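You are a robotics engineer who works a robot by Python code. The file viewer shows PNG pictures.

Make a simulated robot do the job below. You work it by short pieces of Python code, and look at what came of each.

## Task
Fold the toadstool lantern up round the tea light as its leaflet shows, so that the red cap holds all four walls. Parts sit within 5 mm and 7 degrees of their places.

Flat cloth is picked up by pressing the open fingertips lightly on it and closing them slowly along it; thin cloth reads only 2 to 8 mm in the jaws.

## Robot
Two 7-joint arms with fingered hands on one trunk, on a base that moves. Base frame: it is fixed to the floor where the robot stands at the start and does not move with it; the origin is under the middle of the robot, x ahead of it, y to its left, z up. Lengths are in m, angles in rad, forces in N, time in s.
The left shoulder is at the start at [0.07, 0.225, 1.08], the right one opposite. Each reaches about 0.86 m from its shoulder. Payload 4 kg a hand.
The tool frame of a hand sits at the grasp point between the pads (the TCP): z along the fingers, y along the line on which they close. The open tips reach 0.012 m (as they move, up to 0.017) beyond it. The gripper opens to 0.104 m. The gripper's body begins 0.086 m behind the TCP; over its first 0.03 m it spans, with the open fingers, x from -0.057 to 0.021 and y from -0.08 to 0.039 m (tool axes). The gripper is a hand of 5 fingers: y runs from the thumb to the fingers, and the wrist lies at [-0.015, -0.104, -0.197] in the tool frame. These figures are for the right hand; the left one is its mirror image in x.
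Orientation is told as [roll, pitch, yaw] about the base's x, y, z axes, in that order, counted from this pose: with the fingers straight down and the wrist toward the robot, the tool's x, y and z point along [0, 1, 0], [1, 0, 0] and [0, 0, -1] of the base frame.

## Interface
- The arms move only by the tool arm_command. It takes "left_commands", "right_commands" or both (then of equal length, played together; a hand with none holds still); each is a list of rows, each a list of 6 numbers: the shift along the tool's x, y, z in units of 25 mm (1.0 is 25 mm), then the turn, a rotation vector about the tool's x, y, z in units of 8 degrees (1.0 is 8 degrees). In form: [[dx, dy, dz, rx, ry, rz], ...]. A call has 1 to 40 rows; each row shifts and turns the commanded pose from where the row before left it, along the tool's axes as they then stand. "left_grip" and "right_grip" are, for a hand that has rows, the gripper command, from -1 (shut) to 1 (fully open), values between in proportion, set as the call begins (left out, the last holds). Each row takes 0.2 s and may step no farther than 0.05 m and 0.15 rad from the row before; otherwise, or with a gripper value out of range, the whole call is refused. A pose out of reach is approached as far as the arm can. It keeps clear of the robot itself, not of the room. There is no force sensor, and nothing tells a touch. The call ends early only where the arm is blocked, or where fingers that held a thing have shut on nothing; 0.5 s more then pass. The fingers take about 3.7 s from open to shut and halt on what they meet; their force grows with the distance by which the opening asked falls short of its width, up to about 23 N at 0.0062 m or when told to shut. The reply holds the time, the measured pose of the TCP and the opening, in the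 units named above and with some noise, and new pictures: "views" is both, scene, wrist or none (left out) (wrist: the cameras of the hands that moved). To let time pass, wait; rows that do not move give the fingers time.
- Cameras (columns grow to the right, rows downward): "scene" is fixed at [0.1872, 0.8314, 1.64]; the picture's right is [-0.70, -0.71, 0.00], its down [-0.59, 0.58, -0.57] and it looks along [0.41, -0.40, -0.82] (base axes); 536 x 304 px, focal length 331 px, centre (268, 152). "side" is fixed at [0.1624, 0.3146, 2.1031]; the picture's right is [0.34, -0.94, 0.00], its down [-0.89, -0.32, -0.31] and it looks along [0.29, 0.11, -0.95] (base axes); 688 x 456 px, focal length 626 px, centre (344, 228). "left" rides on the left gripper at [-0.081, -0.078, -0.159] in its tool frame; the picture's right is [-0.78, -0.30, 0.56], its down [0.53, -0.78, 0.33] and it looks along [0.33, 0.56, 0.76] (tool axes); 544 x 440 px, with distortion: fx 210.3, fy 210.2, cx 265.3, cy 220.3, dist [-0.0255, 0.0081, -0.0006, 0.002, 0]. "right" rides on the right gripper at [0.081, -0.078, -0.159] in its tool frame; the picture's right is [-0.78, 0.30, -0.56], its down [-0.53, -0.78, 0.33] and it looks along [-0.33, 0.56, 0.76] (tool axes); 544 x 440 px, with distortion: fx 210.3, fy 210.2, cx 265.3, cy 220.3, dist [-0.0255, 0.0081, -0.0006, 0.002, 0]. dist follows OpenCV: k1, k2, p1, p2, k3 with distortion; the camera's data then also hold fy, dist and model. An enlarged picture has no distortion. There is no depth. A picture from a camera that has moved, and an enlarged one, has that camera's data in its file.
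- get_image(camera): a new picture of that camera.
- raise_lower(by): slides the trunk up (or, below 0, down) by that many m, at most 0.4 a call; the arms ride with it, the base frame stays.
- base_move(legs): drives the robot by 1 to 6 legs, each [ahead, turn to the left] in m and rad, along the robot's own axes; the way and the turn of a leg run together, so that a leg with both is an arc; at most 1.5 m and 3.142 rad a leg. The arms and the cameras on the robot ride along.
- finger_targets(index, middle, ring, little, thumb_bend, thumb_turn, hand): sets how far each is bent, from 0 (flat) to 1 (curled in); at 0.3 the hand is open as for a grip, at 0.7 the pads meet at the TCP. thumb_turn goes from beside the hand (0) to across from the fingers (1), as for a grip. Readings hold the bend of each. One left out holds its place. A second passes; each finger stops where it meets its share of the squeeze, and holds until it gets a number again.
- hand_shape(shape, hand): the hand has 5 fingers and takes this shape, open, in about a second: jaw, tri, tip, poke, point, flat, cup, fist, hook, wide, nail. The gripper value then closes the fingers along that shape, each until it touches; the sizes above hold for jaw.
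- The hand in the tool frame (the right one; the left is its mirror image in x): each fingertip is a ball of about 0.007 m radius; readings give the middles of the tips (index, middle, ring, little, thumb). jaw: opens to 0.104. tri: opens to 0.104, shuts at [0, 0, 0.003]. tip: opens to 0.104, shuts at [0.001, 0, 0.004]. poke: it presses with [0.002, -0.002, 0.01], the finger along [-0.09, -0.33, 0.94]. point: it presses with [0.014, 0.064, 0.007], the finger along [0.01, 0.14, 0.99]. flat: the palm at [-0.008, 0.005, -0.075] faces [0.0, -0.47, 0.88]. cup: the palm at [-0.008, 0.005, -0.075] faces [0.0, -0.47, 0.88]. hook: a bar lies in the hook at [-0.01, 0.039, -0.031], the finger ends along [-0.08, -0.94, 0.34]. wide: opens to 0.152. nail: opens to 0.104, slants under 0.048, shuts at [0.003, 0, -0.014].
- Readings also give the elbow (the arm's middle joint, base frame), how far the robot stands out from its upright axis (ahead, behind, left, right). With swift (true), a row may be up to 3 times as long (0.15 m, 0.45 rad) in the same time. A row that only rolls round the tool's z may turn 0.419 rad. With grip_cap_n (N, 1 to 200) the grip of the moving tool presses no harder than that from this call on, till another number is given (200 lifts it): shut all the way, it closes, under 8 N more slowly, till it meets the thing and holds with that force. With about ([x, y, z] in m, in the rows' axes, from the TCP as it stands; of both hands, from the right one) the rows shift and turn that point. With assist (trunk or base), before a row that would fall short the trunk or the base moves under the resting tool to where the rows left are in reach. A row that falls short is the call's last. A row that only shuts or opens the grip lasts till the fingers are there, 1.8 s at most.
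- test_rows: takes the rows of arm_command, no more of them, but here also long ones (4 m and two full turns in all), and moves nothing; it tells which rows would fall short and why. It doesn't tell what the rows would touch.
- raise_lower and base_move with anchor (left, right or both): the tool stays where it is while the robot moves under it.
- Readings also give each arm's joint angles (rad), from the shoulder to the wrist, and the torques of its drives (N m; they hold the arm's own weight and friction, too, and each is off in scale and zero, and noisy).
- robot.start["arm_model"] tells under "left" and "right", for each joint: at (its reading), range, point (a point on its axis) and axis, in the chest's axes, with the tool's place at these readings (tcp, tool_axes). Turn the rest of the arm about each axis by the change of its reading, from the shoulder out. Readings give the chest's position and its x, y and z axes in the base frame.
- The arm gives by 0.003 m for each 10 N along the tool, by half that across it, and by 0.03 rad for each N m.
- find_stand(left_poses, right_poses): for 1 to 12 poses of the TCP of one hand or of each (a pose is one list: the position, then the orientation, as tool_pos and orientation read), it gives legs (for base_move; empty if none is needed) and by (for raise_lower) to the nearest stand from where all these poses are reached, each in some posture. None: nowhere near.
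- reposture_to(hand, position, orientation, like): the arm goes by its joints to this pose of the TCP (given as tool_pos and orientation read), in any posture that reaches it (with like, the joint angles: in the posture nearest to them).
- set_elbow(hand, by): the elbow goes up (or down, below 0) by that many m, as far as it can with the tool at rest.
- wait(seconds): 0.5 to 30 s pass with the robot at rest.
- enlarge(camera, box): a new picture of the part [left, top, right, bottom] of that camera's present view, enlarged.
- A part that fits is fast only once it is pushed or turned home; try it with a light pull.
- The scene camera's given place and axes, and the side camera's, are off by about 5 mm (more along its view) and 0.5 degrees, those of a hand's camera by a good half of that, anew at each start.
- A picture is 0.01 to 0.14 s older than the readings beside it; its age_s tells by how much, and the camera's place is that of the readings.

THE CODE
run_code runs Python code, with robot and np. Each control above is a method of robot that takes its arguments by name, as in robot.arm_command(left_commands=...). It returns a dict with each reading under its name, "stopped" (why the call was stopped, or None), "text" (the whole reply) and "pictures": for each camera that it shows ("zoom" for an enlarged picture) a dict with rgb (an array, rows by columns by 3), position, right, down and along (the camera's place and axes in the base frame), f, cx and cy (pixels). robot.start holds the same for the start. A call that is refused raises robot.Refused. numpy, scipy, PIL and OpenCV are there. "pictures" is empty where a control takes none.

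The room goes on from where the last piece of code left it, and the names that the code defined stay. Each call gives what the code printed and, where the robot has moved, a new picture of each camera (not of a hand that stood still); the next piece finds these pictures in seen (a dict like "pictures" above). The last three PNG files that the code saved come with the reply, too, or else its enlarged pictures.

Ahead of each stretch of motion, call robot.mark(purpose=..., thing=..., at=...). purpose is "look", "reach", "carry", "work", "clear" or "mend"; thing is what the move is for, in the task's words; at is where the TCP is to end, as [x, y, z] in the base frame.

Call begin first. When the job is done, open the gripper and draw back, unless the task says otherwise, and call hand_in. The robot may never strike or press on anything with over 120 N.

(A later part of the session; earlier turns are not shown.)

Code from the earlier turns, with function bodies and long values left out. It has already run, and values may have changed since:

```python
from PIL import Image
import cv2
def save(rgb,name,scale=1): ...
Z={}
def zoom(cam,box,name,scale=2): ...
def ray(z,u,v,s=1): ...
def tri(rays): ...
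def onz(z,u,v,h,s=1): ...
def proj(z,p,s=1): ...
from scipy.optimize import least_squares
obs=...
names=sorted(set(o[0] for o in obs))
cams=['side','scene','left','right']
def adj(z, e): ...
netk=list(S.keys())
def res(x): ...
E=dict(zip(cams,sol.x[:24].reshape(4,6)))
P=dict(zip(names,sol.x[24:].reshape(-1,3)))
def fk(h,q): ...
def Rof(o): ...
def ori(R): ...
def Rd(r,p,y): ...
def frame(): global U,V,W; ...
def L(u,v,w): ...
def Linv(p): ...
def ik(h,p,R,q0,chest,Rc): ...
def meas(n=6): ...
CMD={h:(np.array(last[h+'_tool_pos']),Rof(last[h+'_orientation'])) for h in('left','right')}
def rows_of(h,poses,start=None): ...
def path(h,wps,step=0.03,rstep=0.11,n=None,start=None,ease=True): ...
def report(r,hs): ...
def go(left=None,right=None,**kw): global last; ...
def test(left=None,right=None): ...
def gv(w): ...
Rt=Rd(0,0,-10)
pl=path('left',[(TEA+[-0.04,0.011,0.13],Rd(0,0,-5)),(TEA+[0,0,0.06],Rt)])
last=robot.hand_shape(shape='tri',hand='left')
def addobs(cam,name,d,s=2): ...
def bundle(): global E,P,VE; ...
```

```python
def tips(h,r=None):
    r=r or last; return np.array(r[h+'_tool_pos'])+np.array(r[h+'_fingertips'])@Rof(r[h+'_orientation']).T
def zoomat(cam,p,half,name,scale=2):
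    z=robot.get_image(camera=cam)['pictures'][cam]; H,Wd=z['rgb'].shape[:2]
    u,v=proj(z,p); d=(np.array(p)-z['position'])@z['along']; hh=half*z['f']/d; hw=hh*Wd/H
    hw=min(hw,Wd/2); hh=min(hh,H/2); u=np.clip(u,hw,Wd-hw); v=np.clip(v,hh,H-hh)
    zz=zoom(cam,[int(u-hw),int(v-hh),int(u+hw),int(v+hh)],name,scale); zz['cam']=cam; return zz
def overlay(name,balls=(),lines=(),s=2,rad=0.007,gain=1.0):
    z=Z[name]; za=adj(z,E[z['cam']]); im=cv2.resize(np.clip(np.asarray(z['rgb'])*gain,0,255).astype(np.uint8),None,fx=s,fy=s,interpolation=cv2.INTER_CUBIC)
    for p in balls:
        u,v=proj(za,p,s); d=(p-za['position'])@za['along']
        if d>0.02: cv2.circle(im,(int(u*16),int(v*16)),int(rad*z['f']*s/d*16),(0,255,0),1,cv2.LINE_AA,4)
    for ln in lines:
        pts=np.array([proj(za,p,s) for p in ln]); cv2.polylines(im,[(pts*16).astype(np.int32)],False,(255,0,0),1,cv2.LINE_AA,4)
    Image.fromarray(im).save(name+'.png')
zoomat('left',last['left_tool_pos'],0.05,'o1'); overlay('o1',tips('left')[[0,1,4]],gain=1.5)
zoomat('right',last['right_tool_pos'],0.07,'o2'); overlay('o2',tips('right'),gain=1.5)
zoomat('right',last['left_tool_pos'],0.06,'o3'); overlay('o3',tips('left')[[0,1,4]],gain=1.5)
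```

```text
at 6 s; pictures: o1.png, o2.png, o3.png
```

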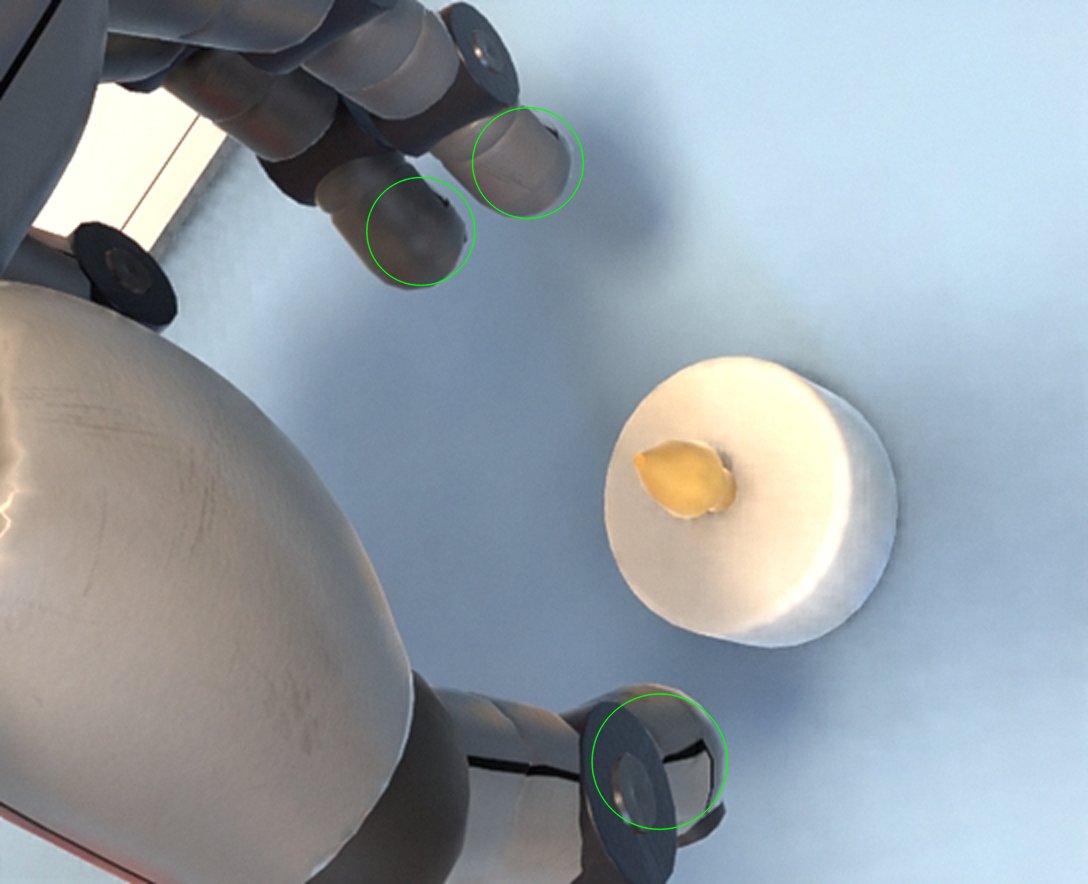

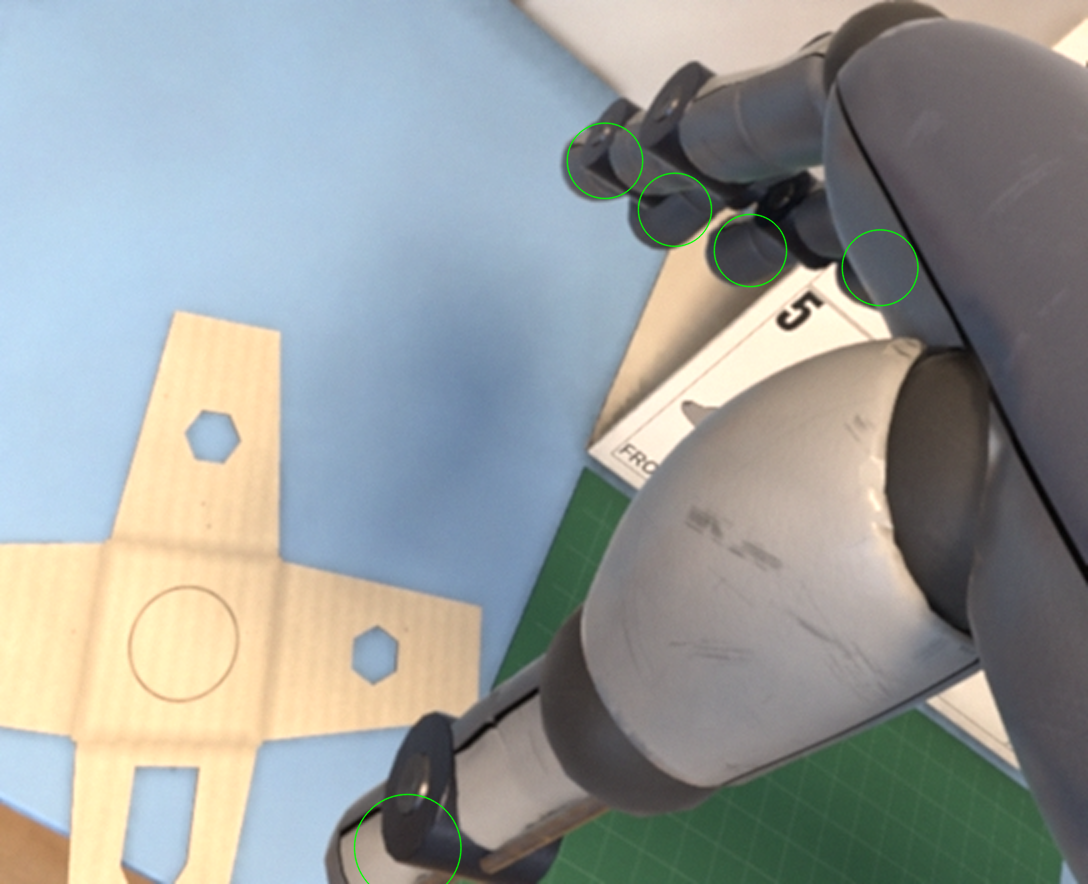

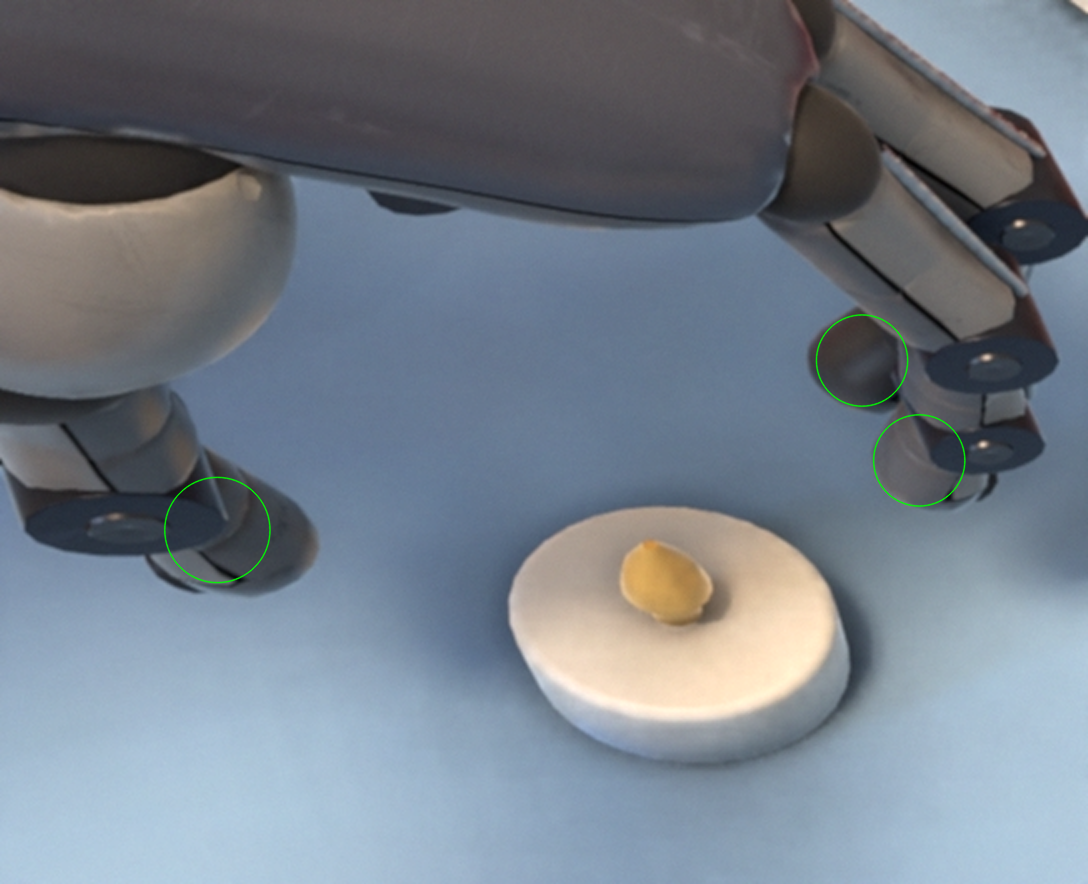

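```python
CEN=np.array([0.6188,0.2308,0.7605]); AU=41.2; frame()
TEA=np.array([0.5645,0.5462,0.7605])
robot.mark(purpose="reach",thing="tea light",at=[0.5645,0.5462,0.774])
go(left=path('left',[(TEA+[0,0,0.0135],Rt)],step=0.016))
zoomat('left',last['left_tool_pos'],0.05,'o1'); overlay('o1',tips('left')[[0,1,4]],gain=1.5)
def chest(): return np.array(last['chest position']),np.array(last['chest axes']).T
for q2 in (0.1,0.4,0.7,1.0):
    print(ik('right',L(-165,0,45),Rd(0,-22,AU),np.array([-0.3,q2,-0.6,2.1,0.3,-0.7,0]),*chest()))
```

```text
t 7.7 stopped None
left pos [0.5648 0.5457 0.7747] ori [-0.3 -0.3 -9.8] err mm [ 0.3 -0.5  0.7] rot err [-0.33 -0.23  0.2 ] w 0.058
  q [-1.14, 2.185, 0.572, 1.607, 2.072, -0.305, -0.298] tq [15.13, 4.39, 4.6, 0.31, -0.2, 0.6, 0.07] elbow [0.2073, 0.5744, 1.1503]
  tips [[-0.0086, 0.036, 0.0039], [0.0089, 0.0362, 0.0034], [0.0254, -0.0066, -0.055], [0.0362, -0.0079, -0.0626], [0.0002, -0.0369, 0.003]] bend [0.47, 0.48, 0.95, 0.96, 0.48, 1.0]
  index/thumb in lantern frame [182.8 239.1  10.5] [143.7 301.3  11. ]
["left joints allow a turn about the tool's z of: [0.0, 0.0]"]
(array([-0.3447, -0.0589, -0.5984,  2.5133, -0.3459, -1.2058,  0.0209]), np.float64(0.015882965157868585), array([ 0.1928, -0.1631,  0.765 ]))
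(array([-0.2864,  0.0231, -0.6392,  2.5133, -0.3565, -1.2423,  0.1267]), np.float64(0.01588610166293149), array([ 0.2188, -0.1813,  0.7588]))
(array([-0.2287,  0.0974, -0.6817,  2.5133, -0.3626, -1.277 ,  0.224 ]), np.float64(0.015889333159414227), array([ 0.2445, -0.1969,  0.7554]))
(array([-0.1731,  0.1626, -0.7244,  2.5133, -0.365 , -1.3089,  0.3114]), np.float64(0.015892675866890256), array([ 0.2688, -0.2098,  0.7546]))
at 8 s; pictures: scene, left, side, o1.png
```

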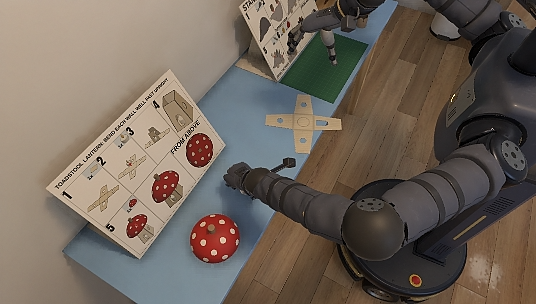

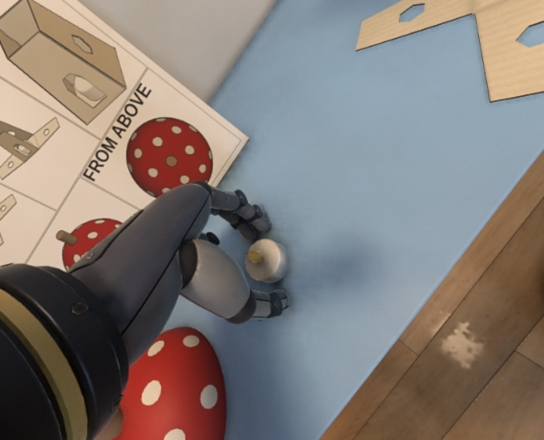

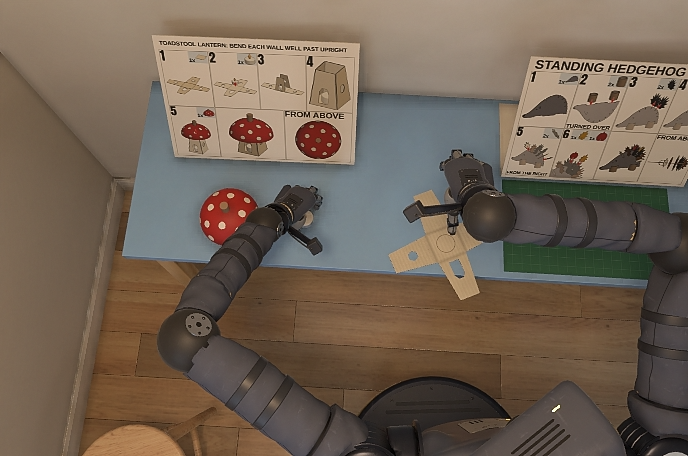

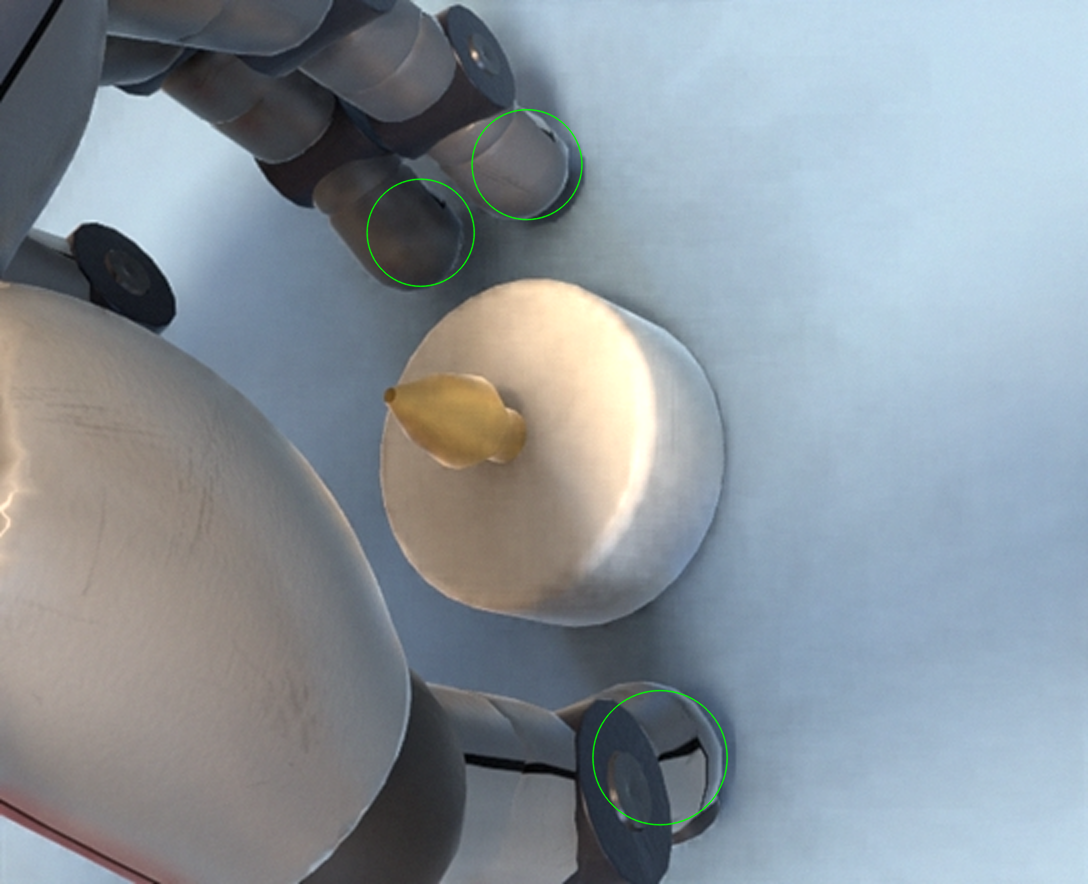

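```python
Z['left_tea4']=Z['o1']
go(left=[CMD['left']],left_grip=-1,grip_cap_n=8)
zoomat('left',last['left_tool_pos'],0.05,'o1'); overlay('o1',tips('left')[[0,1,4]],gain=1.5)
```

```text
t 9.6 stopped None
left pos [0.5647 0.5457 0.775 ] ori [-0.2 -0.3 -9.8] err mm [ 0.2 -0.5  1. ] rot err [-0.28 -0.24  0.2 ] w 0.0297
  q [-1.138, 2.185, 0.572, 1.607, 2.072, -0.305, -0.298] tq [14.89, 3.99, 4.8, 0.03, -0.11, 0.57, 0.01] elbow [0.2073, 0.5744, 1.1503]
  tips [[-0.0095, 0.0205, 0.0032], [0.0096, 0.0216, 0.0039], [0.0245, -0.0069, -0.0598], [0.0361, -0.0073, -0.0659], [0.0002, -0.025, 0.0026]] bend [0.59, 0.59, 0.98, 0.99, 0.56, 1.0]
  index/thumb in lantern frame [172.2 250.6  11.4] [151.1 292.1  11.8]
["left joints allow a turn about the tool's z of: [0.0, 0.0]"]
at 10 s; pictures: scene, left, side, o1.png
```

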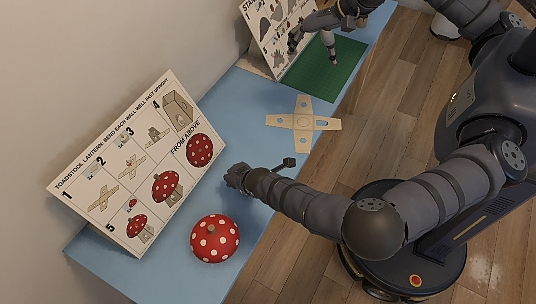

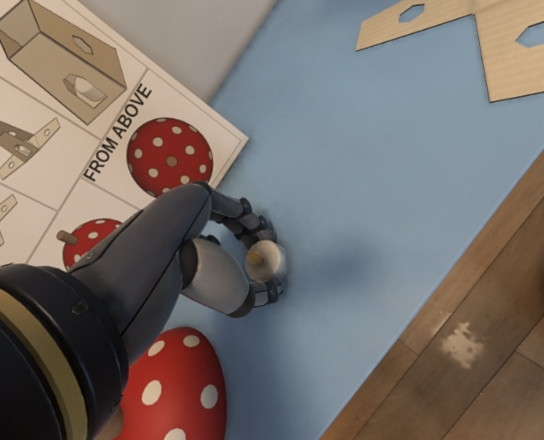

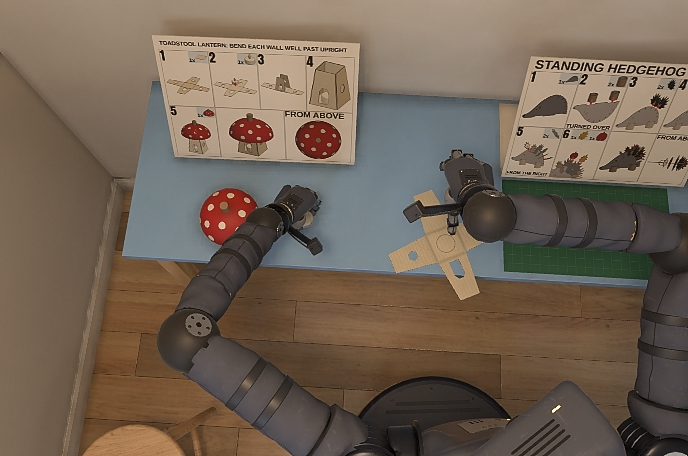

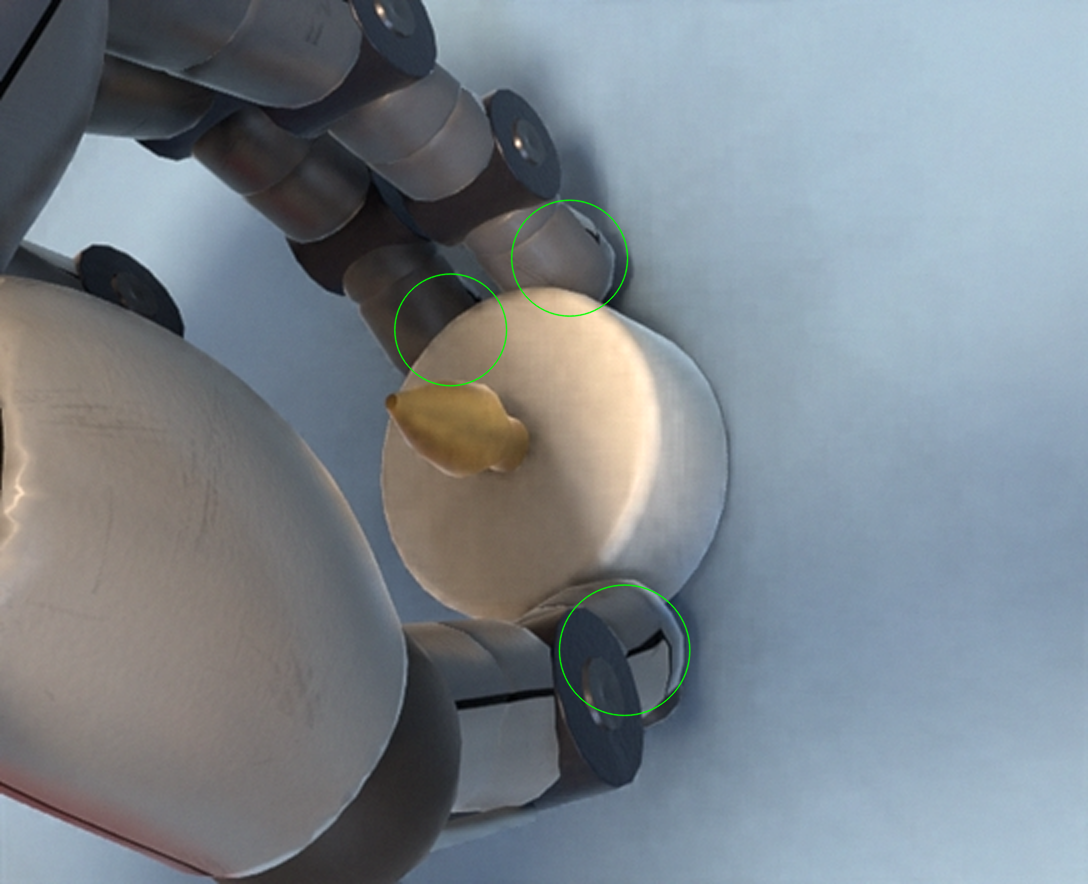

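```python
grasp_pose=(np.array(last['left_tool_pos']),Rof(last['left_orientation']))
robot.mark(purpose="carry",thing="tea light",at=list(map(float,L(0,0,15.5))))
last=robot.raise_lower(by=0.10)
for h in CMD: CMD[h]=(CMD[h][0]+[0,0,0.10],CMD[h][1])
report(last,['left','right']); print(last['chest position'])
ready=(L(-135,-5,80),Rd(0,-18,AU))
for q0 in ([-0.3,0.2,-0.6,2.1,0.0,-0.9,0],[0,0.7,-0.8,2.1,0.2,-0.9,0.6],[0.2,1.1,-1.0,2.1,0.3,-0.9,1.0]):
    q,e,el=ik('right',*ready,np.array(q0),*chest()); print(q,e,el)
    qa=np.array(last['right_joint angles']); ch,Rc=chest()
    for s in np.linspace(0,1,9):
        p,R,pts=fk('right',qa+(q-qa)*s); print('   ',(Rc@p+ch).round(3),(Rc@pts[3]+ch).round(3))
```

```text
t 11.4 stopped the held thing left the tool; the commanded pose is now the measured one
left pos [0.5663 0.5457 0.8719] ori [-0.3 -0.3 -9.8] err mm [ 1.8 -0.5 -2.1] rot err [-0.33 -0.23  0.2 ] w 0.0106
  q [-1.119, 2.187, 0.562, 1.611, 2.087, -0.312, -0.305] tq [14.15, 4.33, 5.06, -0.11, -0.06, 0.58, -0.03] elbow [0.2089, 0.5746, 1.2449]
  tips [[-0.0091, 0.0114, 0.0045], [0.0094, 0.0112, 0.0043], [0.0249, -0.0077, -0.0571], [0.0355, -0.009, -0.0616], [0.0, -0.015, 0.0028]] bend [0.66, 0.66, 0.95, 0.96, 0.65, 1.0]
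  index/thumb in lantern frame [168.  256.9 107. ] [158.5 283.2 108.5]
right pos [0.5935 0.2684 1.1773] ori [ 0.   0.2 21.2] err mm [-1.   1.4 -3.3] rot err [ 0.1   0.22 -0.06] w 0.1037
  q [1.967, 0.148, -1.386, 1.607, -1.812, 1.723, -1.723] tq [16.86, -1.2, 7.84, -2.4, -0.71, 0.15, -0.01] elbow [0.5839, -0.0753, 1.3039]
  tips [[0.0064, 0.058, 0.0035], [-0.0111, 0.0586, 0.0038], [-0.0278, 0.0585, 0.0003], [-0.0432, 0.0569, -0.0191], [-0.0005, -0.0592, 0.0016]] bend [0.3, 0.3, 0.3, 0.3, 0.3, 0.97]
  index/thumb in lantern frame [ 62.4  31.1 413.1] [-50.1  64.7 415.4]
['stopped: the held thing left the tool; the commanded pose is now the measured one']
[0.1461, 0.0279, 1.1709]
[-0.2529  0.052  -0.5495  2.3798 -0.2297 -1.1812  0.1298] 2.5978586406712808e-05 [ 0.2335 -0.1871  0.8471]
    [0.593 0.268 1.177] [ 0.585 -0.074  1.301]
    [0.468 0.333 1.118] [ 0.607 -0.062  1.215]
    [0.363 0.356 1.151] [ 0.606 -0.059  1.126]
    [0.344 0.35  1.231] [ 0.582 -0.065  1.04 ]
    [0.416 0.33  1.281] [ 0.538 -0.079  0.963]
    [0.527 0.301 1.246] [ 0.476 -0.1    0.902]
    [0.606 0.259 1.128] [ 0.401 -0.127  0.86 ]
    [0.606 0.205 0.973] [ 0.318 -0.157  0.841]
    [0.521 0.138 0.84 ] [ 0.234 -0.187  0.847]
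[ 0.0588  0.4154 -0.8551  2.3798 -0.2345 -1.2985  0.6432] 3.7102568866004444e-05 [ 0.3651 -0.2568  0.8642]
    [0.593 0.268 1.177] [ 0.585 -0.074  1.301]
    [0.494 0.327 1.12 ] [ 0.609 -0.077  1.227]
    [0.409 0.354 1.139] [ 0.615 -0.087  1.151]
    [0.391 0.356 1.194] [ 0.605 -0.103  1.076]
    [0.445 0.343 1.226] [ 0.579 -0.125  1.008]
    [0.529 0.317 1.192] [ 0.538 -0.153  0.95 ]
    [0.59  0.275 1.092] [ 0.487 -0.185  0.905]
    [0.589 0.216 0.959] [ 0.428 -0.22   0.876]
    [0.521 0.138 0.84 ] [ 0.365 -0.257  0.864]
[ 0.3173  0.5684 -1.1106  2.3799 -0.2095 -1.3625  0.9338] 4.671946941614922e-05 [ 0.4432 -0.2727  0.9003]
    [0.593 0.268 1.177] [ 0.585 -0.074  1.301]
    [0.506 0.324 1.121] [ 0.609 -0.084  1.237]
    [0.43  0.351 1.131] [ 0.618 -0.098  1.17 ]
    [0.411 0.357 1.173] [ 0.615 -0.118  1.106]
    [0.453 0.348 1.196] [ 0.598 -0.143  1.045]
    [0.524 0.326 1.163] [ 0.571 -0.171  0.993]
    [0.576 0.285 1.071] [ 0.534 -0.203  0.95 ]
    [0.577 0.223 0.951] [ 0.491 -0.237  0.919]
    [0.521 0.138 0.84 ] [ 0.443 -0.273  0.9  ]
at 11 s; pictures: scene, right, left, side
```

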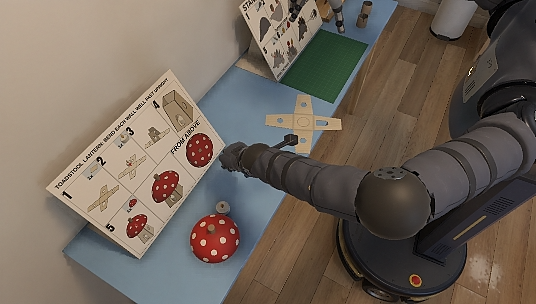

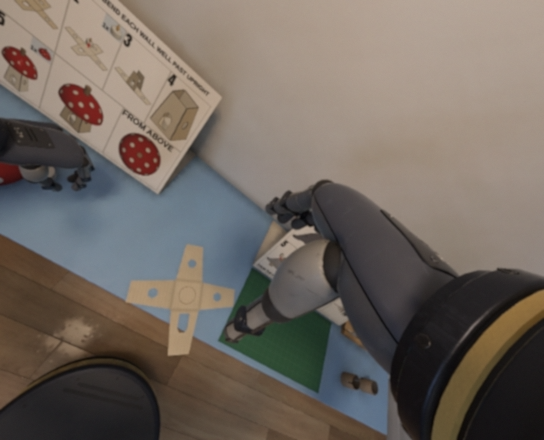

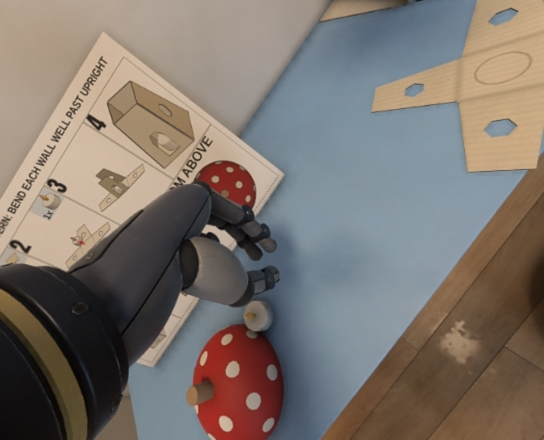

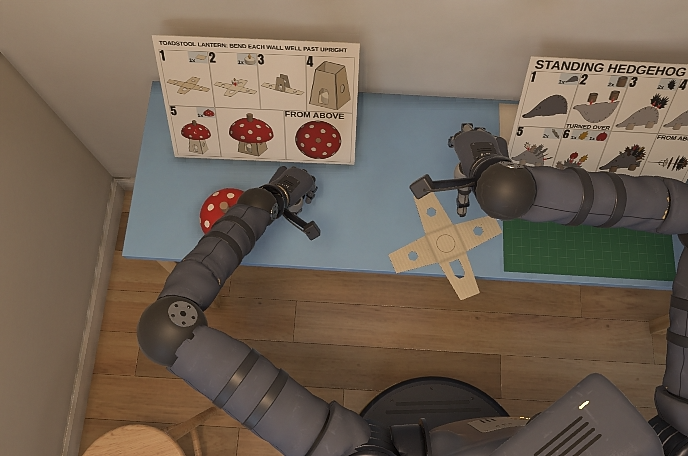

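```python
Z['left_tea5']=Z['o1']
for h in CMD: CMD[h]=(np.array(last[h+'_tool_pos']),Rof(last[h+'_orientation']))
zoom('left',[180,270,320,390],'m1',2); zoom('scene',[175,170,275,270],'m2',3)
```

```text
at 12 s; pictures: m1.png, m2.png
```

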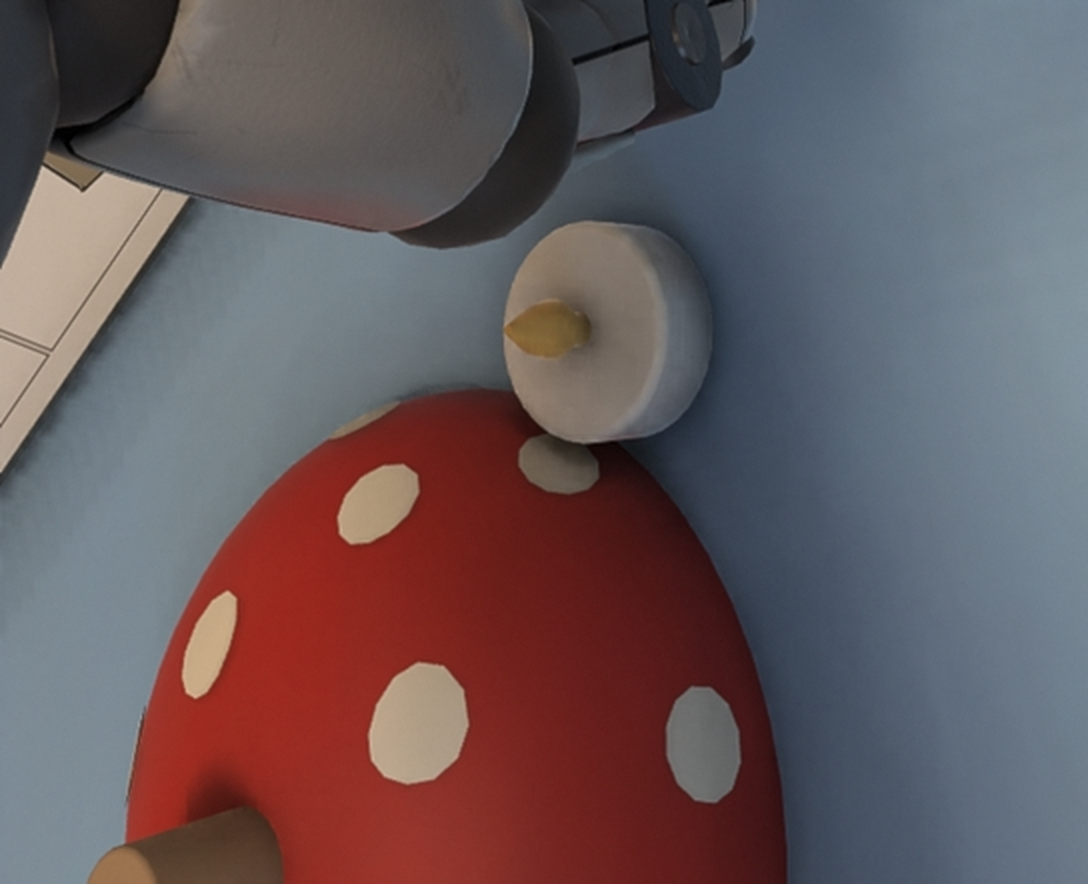

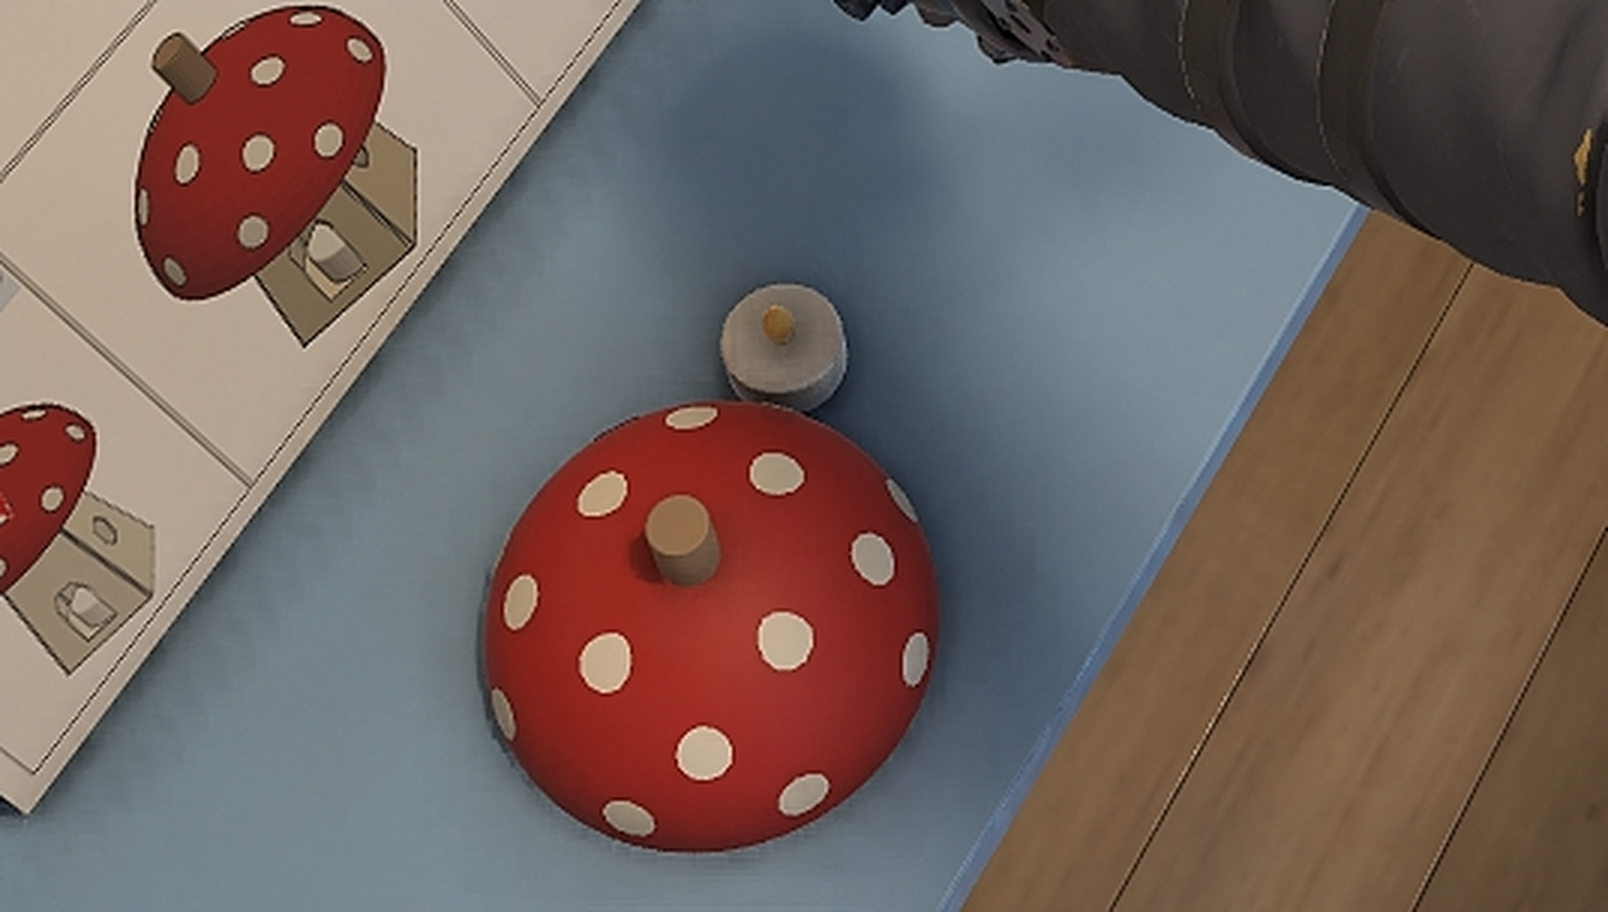

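```python
def A(name,cam=None): z=Z[name]; return adj(z,E[cam or z['cam']])
t_top=tri([ray(A('m1','left'),585,332,2),ray(A('m2','scene'),782,339,3)]); t_fl=tri([ray(A('m1','left'),506,331,2),ray(A('m2','scene'),776,309,3)])
print(t_top,t_fl,np.linalg.norm((t_top[0]-P['knob'])[:2]))
# where it sat in the grip
za=A('left_tea5'); pt=onz(za,521,454,0.7775,2); print('in grip',grasp_pose[1].T@(pt-grasp_pose[0]))
for nm,uv,fl in (('left_tea4',(518,446),(389,395)),):
    print(tri([ray(A(nm),*uv,2),ray(A('left_tea','left'),614,610,2),ray(A('o3'),673,611,2)]),tri([ray(A(nm),*fl,2),ray(A('left_tea','left'),525,574,2),ray(A('o3'),648,544,2)]))
zoomat('left',t_top[0],0.035,'m3'); zoomat('scene',t_top[0],0.07,'m4')
def circ(c,r,n=48): a=np.linspace(0,2*np.pi,n+1); return np.array(c)+r*np.c_[np.cos(a),np.sin(a),0*a]
for n in('m3','m4'): overlay(n,lines=[circ(t_top[0],0.019),circ(t_top[0]-[0,0,0.017],0.019),circ([*P['knob'][:2],0.7605],0.068)],gain=1.8)
```

```text
(array([0.563 , 0.6397, 0.7791]), [0.7, 0.7]) (array([0.5627, 0.6396, 0.8021]), [1.4, 1.4]) 0.08689208384032852
in grip [ 0.002  -0.0014 -0.0025]
(array([0.5657, 0.5478, 0.7746]), [0.8, 0.2, 1.0]) (array([0.5655, 0.5467, 0.7997]), [1.0, 0.7, 1.6])
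at 12 s; pictures: m3.png, m4.png
```

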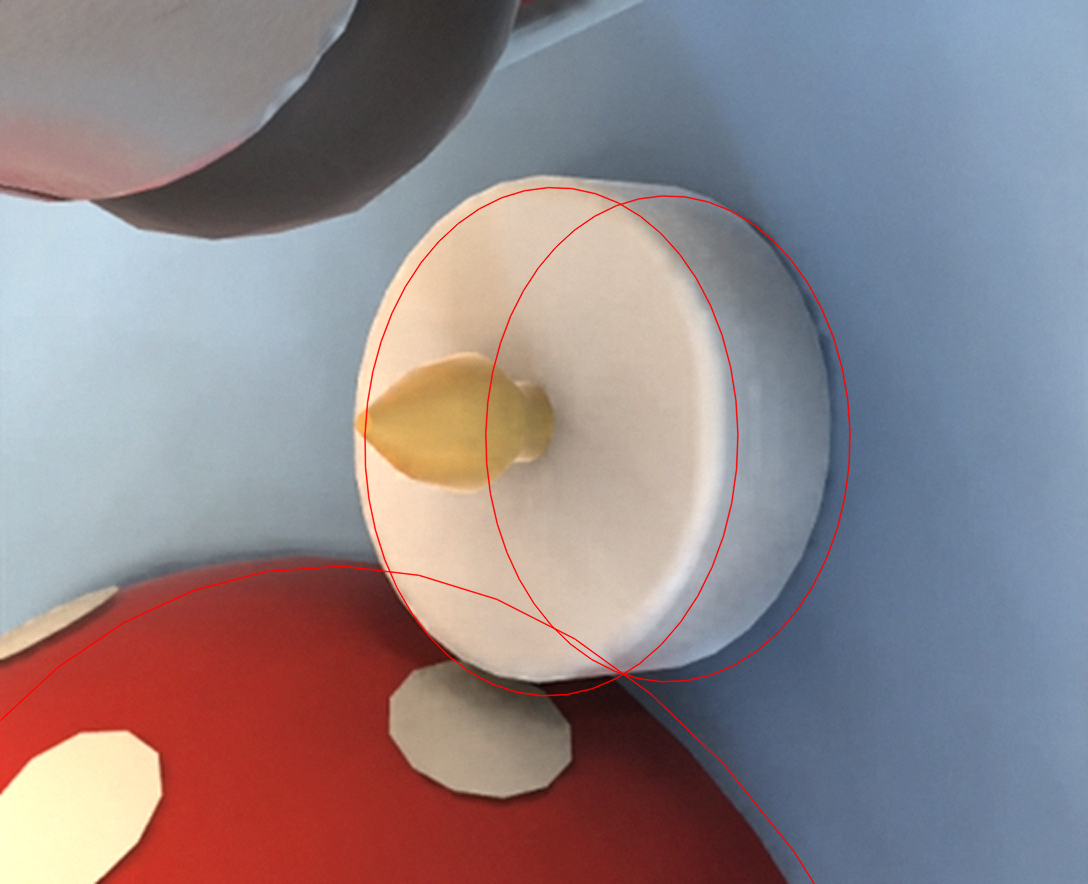

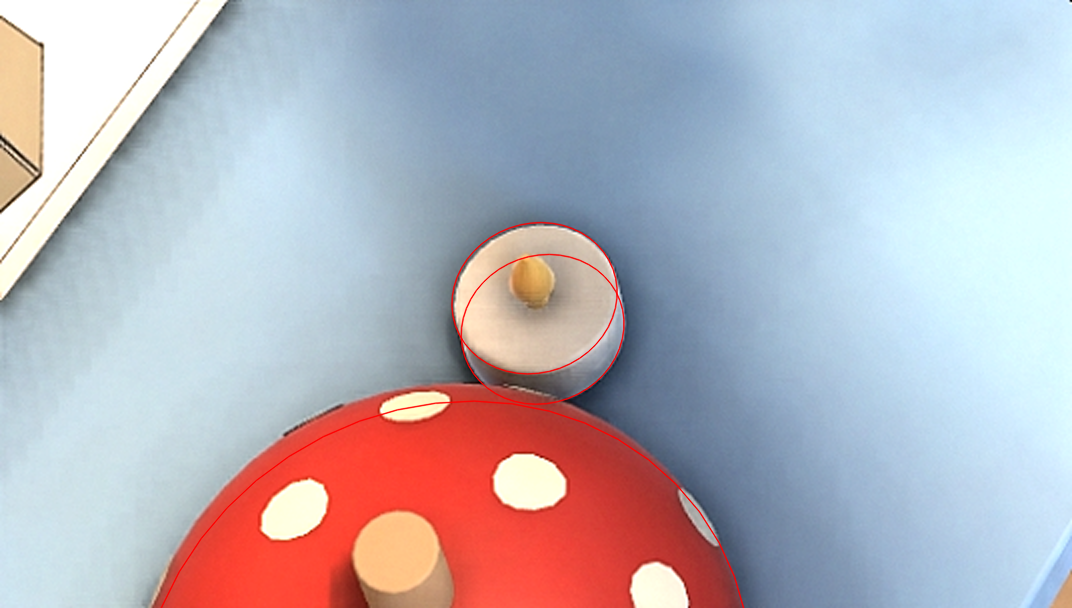

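```python
print(onz(A('m3'),541,429,0.7778,2),onz(A('m4'),535,298,0.7778,2))
TEA=np.array([0.5638,0.6390,0.7605]); Rt=Rd(0,0,15)
pl=path('left',[(TEA+[0,-0.004,0.07],Rd(0,0,13)),(TEA+[0,0,0.045],Rt),(TEA+[0,0,0.0135],Rt)],n=13)
t=test(left=pl)
if t.get('every row is in reach') is not None:
    robot.mark(purpose="mend",thing="tea light",at=[0.5638,0.639,0.774])
    go(left=pl,left_grip=gv(0.050))
    zoomat('left',last['left_tool_pos'],0.05,'o1'); overlay('o1',tips('left')[[0,1,4]],lines=[circ(TEA+[0,0,0.017],0.019)],gain=1.5)
```

```text
[0.564  0.6407 0.7778] [0.5632 0.6395 0.7778]
13 rows: left hand would fall short: row 9, 10, 11, 12, 13 (row 9: joint 1 at its end (1 is at the shoulder); short by 0.005 m and 0.017 rad; another posture of the arm reaches the last pose; with assist the robot looks for a place from which the rows are in reach)
left fingertips at the last pose, as now bent (base frame): [[0.572, 0.632, 0.77], [0.567, 0.649, 0.77], [0.55, 0.661, 0.83], [0.545, 0.671, 0.836], [0.552, 0.635, 0.771]]
at 12 s; pictures: scene, left, side
```

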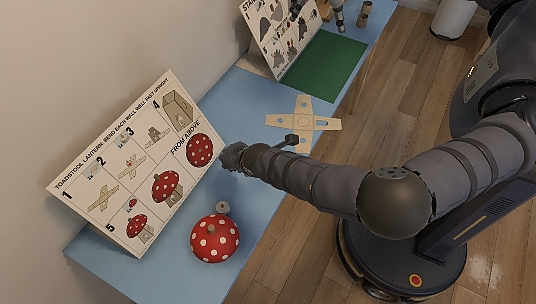

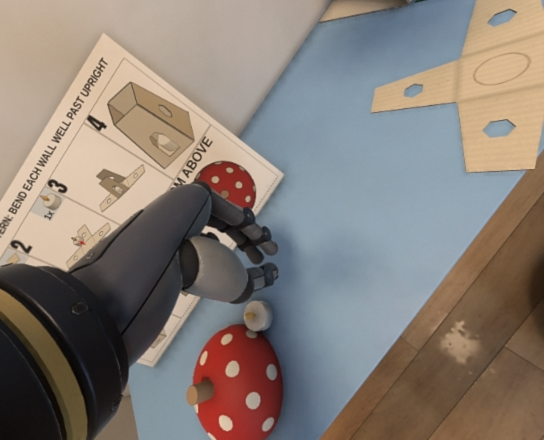

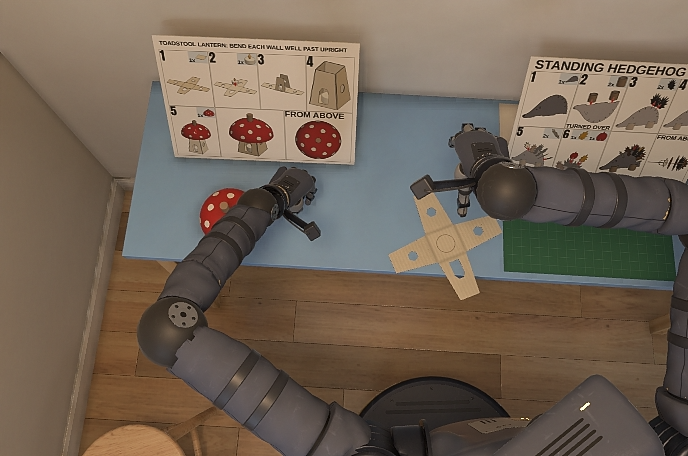

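```python
TEA=np.array([0.5637,0.6397,0.7605])
pre=(TEA+[0,-0.004,0.085],Rd(0,0,13))
for q0 in ([0.5,0.7,-0.3,1.3,1.0,-1.2,-0.3],[0.7,0.9,-0.7,1.3,1.2,-1.2,0.0],[0.9,0.9,-1.0,1.3,1.3,-1.0,0.3]):
    q,e,el=ik('left',*pre,np.array(q0),*chest()); print(q,e,el)
    qa=np.array(last['left_joint angles']); ch,Rc=chest()
    for s in np.linspace(0,1,6):
        p,R,pts=fk('left',qa+(q-qa)*s); print('   ',(Rc@p+ch).round(3),(Rc@pts[3]+ch).round(3))
```

```text
[ 0.5249  0.7821 -0.2387  1.4427  0.8702 -1.1904 -0.068 ] 1.5952485016827688e-05 [0.1729 0.5254 0.9749]
    [0.565 0.546 0.87 ] [0.208 0.576 1.242]
    [0.489 0.684 0.925] [0.106 0.585 1.239]
    [0.413 0.751 0.922] [0.036 0.579 1.182]
    [0.393 0.755 0.875] [0.022 0.566 1.096]
    [0.451 0.711 0.833] [0.073 0.549 1.016]
    [0.564 0.636 0.846] [0.173 0.525 0.975]
[ 0.6717  0.9853 -0.6223  1.4426  1.0573 -0.9955  0.084 ] 1.4160451050679606e-05 [0.1553 0.5608 1.0304]
    [0.565 0.546 0.87 ] [0.208 0.576 1.242]
    [0.488 0.683 0.922] [0.113 0.583 1.25 ]
    [0.413 0.747 0.917] [0.045 0.58  1.205]
    [0.397 0.748 0.872] [0.027 0.575 1.132]
    [0.455 0.704 0.833] [0.068 0.569 1.063]
    [0.564 0.636 0.846] [0.155 0.561 1.03 ]
[ 0.8713  1.0857 -0.9658  1.4426  1.1708 -0.8595  0.1675] 1.065043713221966e-05 [0.1533 0.5769 1.0709]
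    [0.565 0.546 0.87 ] [0.208 0.576 1.242]
    [0.483 0.689 0.922] [0.115 0.581 1.257]
    [0.407 0.751 0.915] [0.046 0.579 1.218]
    [0.394 0.746 0.866] [0.029 0.577 1.15 ]
    [0.457 0.699 0.83 ] [0.07  0.578 1.09 ]
    [0.564 0.636 0.846] [0.153 0.577 1.071]
at 12 s; pictures: none, as the robot has not moved
```

```python
robot.mark(purpose="mend",thing="tea light",at=[0.5637,0.6397,0.774])
last=robot.set_elbow(hand='left',by=-0.26); report(last,['left'])
pl=path('left',[(TEA+[0,-0.004,0.07],Rd(0,0,13)),(TEA+[0,0,0.045],Rt),(TEA+[0,0,0.0135],Rt)],n=13)
t=test(left=pl)
if 'every row is in reach' in t:
    go(left=pl,left_grip=gv(0.050))
    zoomat('left',last['left_tool_pos'],0.05,'o1'); overlay('o1',tips('left')[[0,1,4]],lines=[circ(TEA+[0,0,0.017],0.019)],gain=1.5)
```

```text
t 12.5 stopped None
left pos [0.5653 0.5461 0.8721] ori [-0.2 -0.3 -9.8] err mm [-1.   0.4  0.2] rot err [ 0.06 -0.01  0.  ] w 0.0
  q [-1.141, 2.169, 0.602, 1.611, 2.033, -0.332, -0.272] tq [15.27, 3.57, 5.11, 0.0, -0.04, 0.52, 0.05] elbow [0.201, 0.5774, 1.2416]
  tips [[-0.0073, 0.0036, 0.0035], [0.0097, 0.0033, 0.0035], [0.0256, -0.0062, -0.0593], [0.0374, -0.0084, -0.0652], [-0.0005, -0.0059, 0.0021]] bend [0.71, 0.71, 0.97, 0.98, 0.7, 1.0]
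  index/thumb in lantern frame [164.  265.1 108.1] [163.3 276.7 109.5]
['left hand out of reach, approached as far as the arm can: row 1']
13 rows: left hand would fall short: row 9, 10, 11, 12, 13 (row 9: joint 1 at its end (1 is at the shoulder); short by 0.005 m and 0.017 rad; another posture of the arm reaches the last pose; with assist the robot looks for a place from which the rows are in reach)
left fingertips at the last pose, as now bent (base frame): [[0.568, 0.633, 0.77], [0.563, 0.649, 0.77], [0.55, 0.662, 0.833], [0.546, 0.673, 0.839], [0.557, 0.638, 0.771]]
at 13 s; pictures: scene, left, side
```

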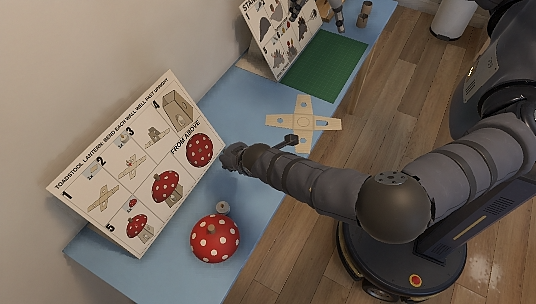

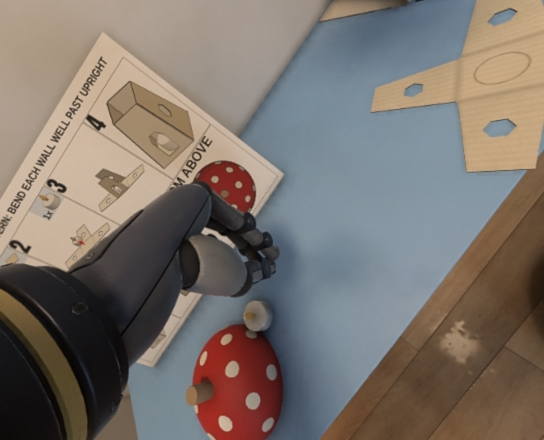

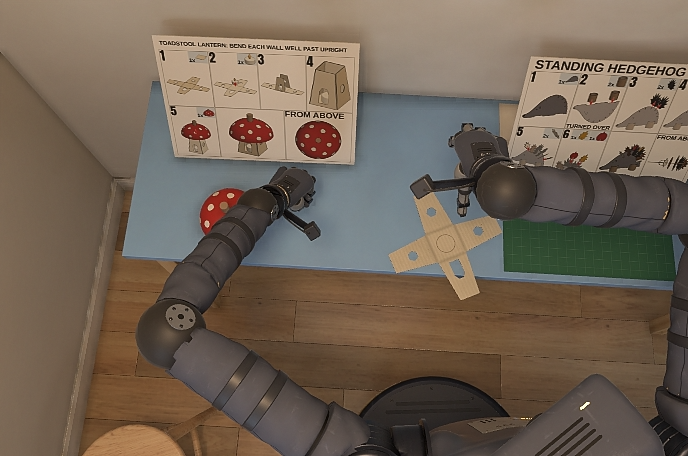

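```python
qa=np.array(last['left_joint angles']); ch,Rc=chest()
for pre in [(TEA+[-0.01,0,0.15],Rd(0,0,13)),(TEA+[-0.06,-0.01,0.15],Rd(0,0,10))]:
  for q0 in ([0.3,0.5,0.0,1.5,0.8,-1.4,-0.3],[0.6,0.8,-0.5,1.5,1.0,-1.2,0.0]):
    q,e,el=ik('left',*pre,np.array(q0),*chest()); print(q,e,el)
    for s in np.linspace(0,1,8):
        p,R,pts=fk('left',qa+(q-qa)*s); print('   ',(Rc@p+ch).round(3),np.degrees(ori(Rc@R)).round(0))
```

```text
[ 0.5649  0.6495  0.0265  1.522   0.7404 -1.4769 -0.1748] 9.346193739743315e-06 [0.2043 0.5058 0.962 ]
    [0.566 0.545 0.872] [ -0.  -0. -10.]
    [0.514 0.65  0.927] [ 7. -1. -3.]
    [0.453 0.719 0.951] [11. -1.  5.]
    [0.404 0.754 0.944] [11. -1. 11.]
    [0.389 0.758 0.917] [ 8. -1. 16.]
    [0.414 0.737 0.889] [ 5. -0. 18.]
    [0.474 0.696 0.882] [ 1.  0. 17.]
    [0.554 0.64  0.911] [-0. -0. 13.]
[ 0.648   0.9618 -0.3917  1.5219  1.0304 -1.2151  0.0434] 8.195005994013025e-06 [0.1569 0.5585 1.0287]
    [0.566 0.545 0.872] [ -0.  -0. -10.]
    [0.516 0.644 0.92 ] [ 6.  0. -2.]
    [0.46  0.707 0.942] [ 8. -0.  7.]
    [0.417 0.738 0.937] [ 7. -0. 14.]
    [0.404 0.741 0.915] [ 4.  0. 18.]
    [0.427 0.722 0.893] [ 1.  1. 19.]
    [0.482 0.686 0.887] [-1.  1. 17.]
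    [0.554 0.64  0.911] [ 0.  0. 13.]
[ 0.3966  0.7142  0.1418  1.6825  0.8454 -1.5126 -0.1982] 1.6539296989064315e-05 [0.1571 0.5071 0.9524]
    [0.566 0.545 0.872] [ -0.  -0. -10.]
    [0.516 0.632 0.92 ] [ 6.  0. -5.]
    [0.459 0.689 0.943] [9. 0. 1.]
    [0.414 0.719 0.942] [9. 0. 7.]
    [0.393 0.723 0.925] [ 8.  0. 11.]
    [0.404 0.708 0.904] [ 5.  1. 13.]
    [0.444 0.675 0.895] [ 2.  1. 12.]
    [0.504 0.63  0.911] [-0. -0. 10.]
[ 0.4439  1.1135 -0.2862  1.6823  1.1517 -1.1539  0.0373] 3.2395130722844507e-05 [0.1001 0.5657 1.0451]
    [0.566 0.545 0.872] [ -0.  -0. -10.]
    [0.521 0.623 0.912] [ 5.  1. -3.]
    [0.472 0.675 0.934] [7. 1. 3.]
    [0.433 0.701 0.937] [7. 1. 8.]
    [0.415 0.706 0.925] [ 5.  1. 12.]
    [0.422 0.693 0.91 ] [ 2.  1. 13.]
    [0.454 0.666 0.902] [ 0.  1. 13.]
    [0.504 0.63  0.911] [ 0.  0. 10.]
at 13 s; pictures: none, as the robot has not moved
```

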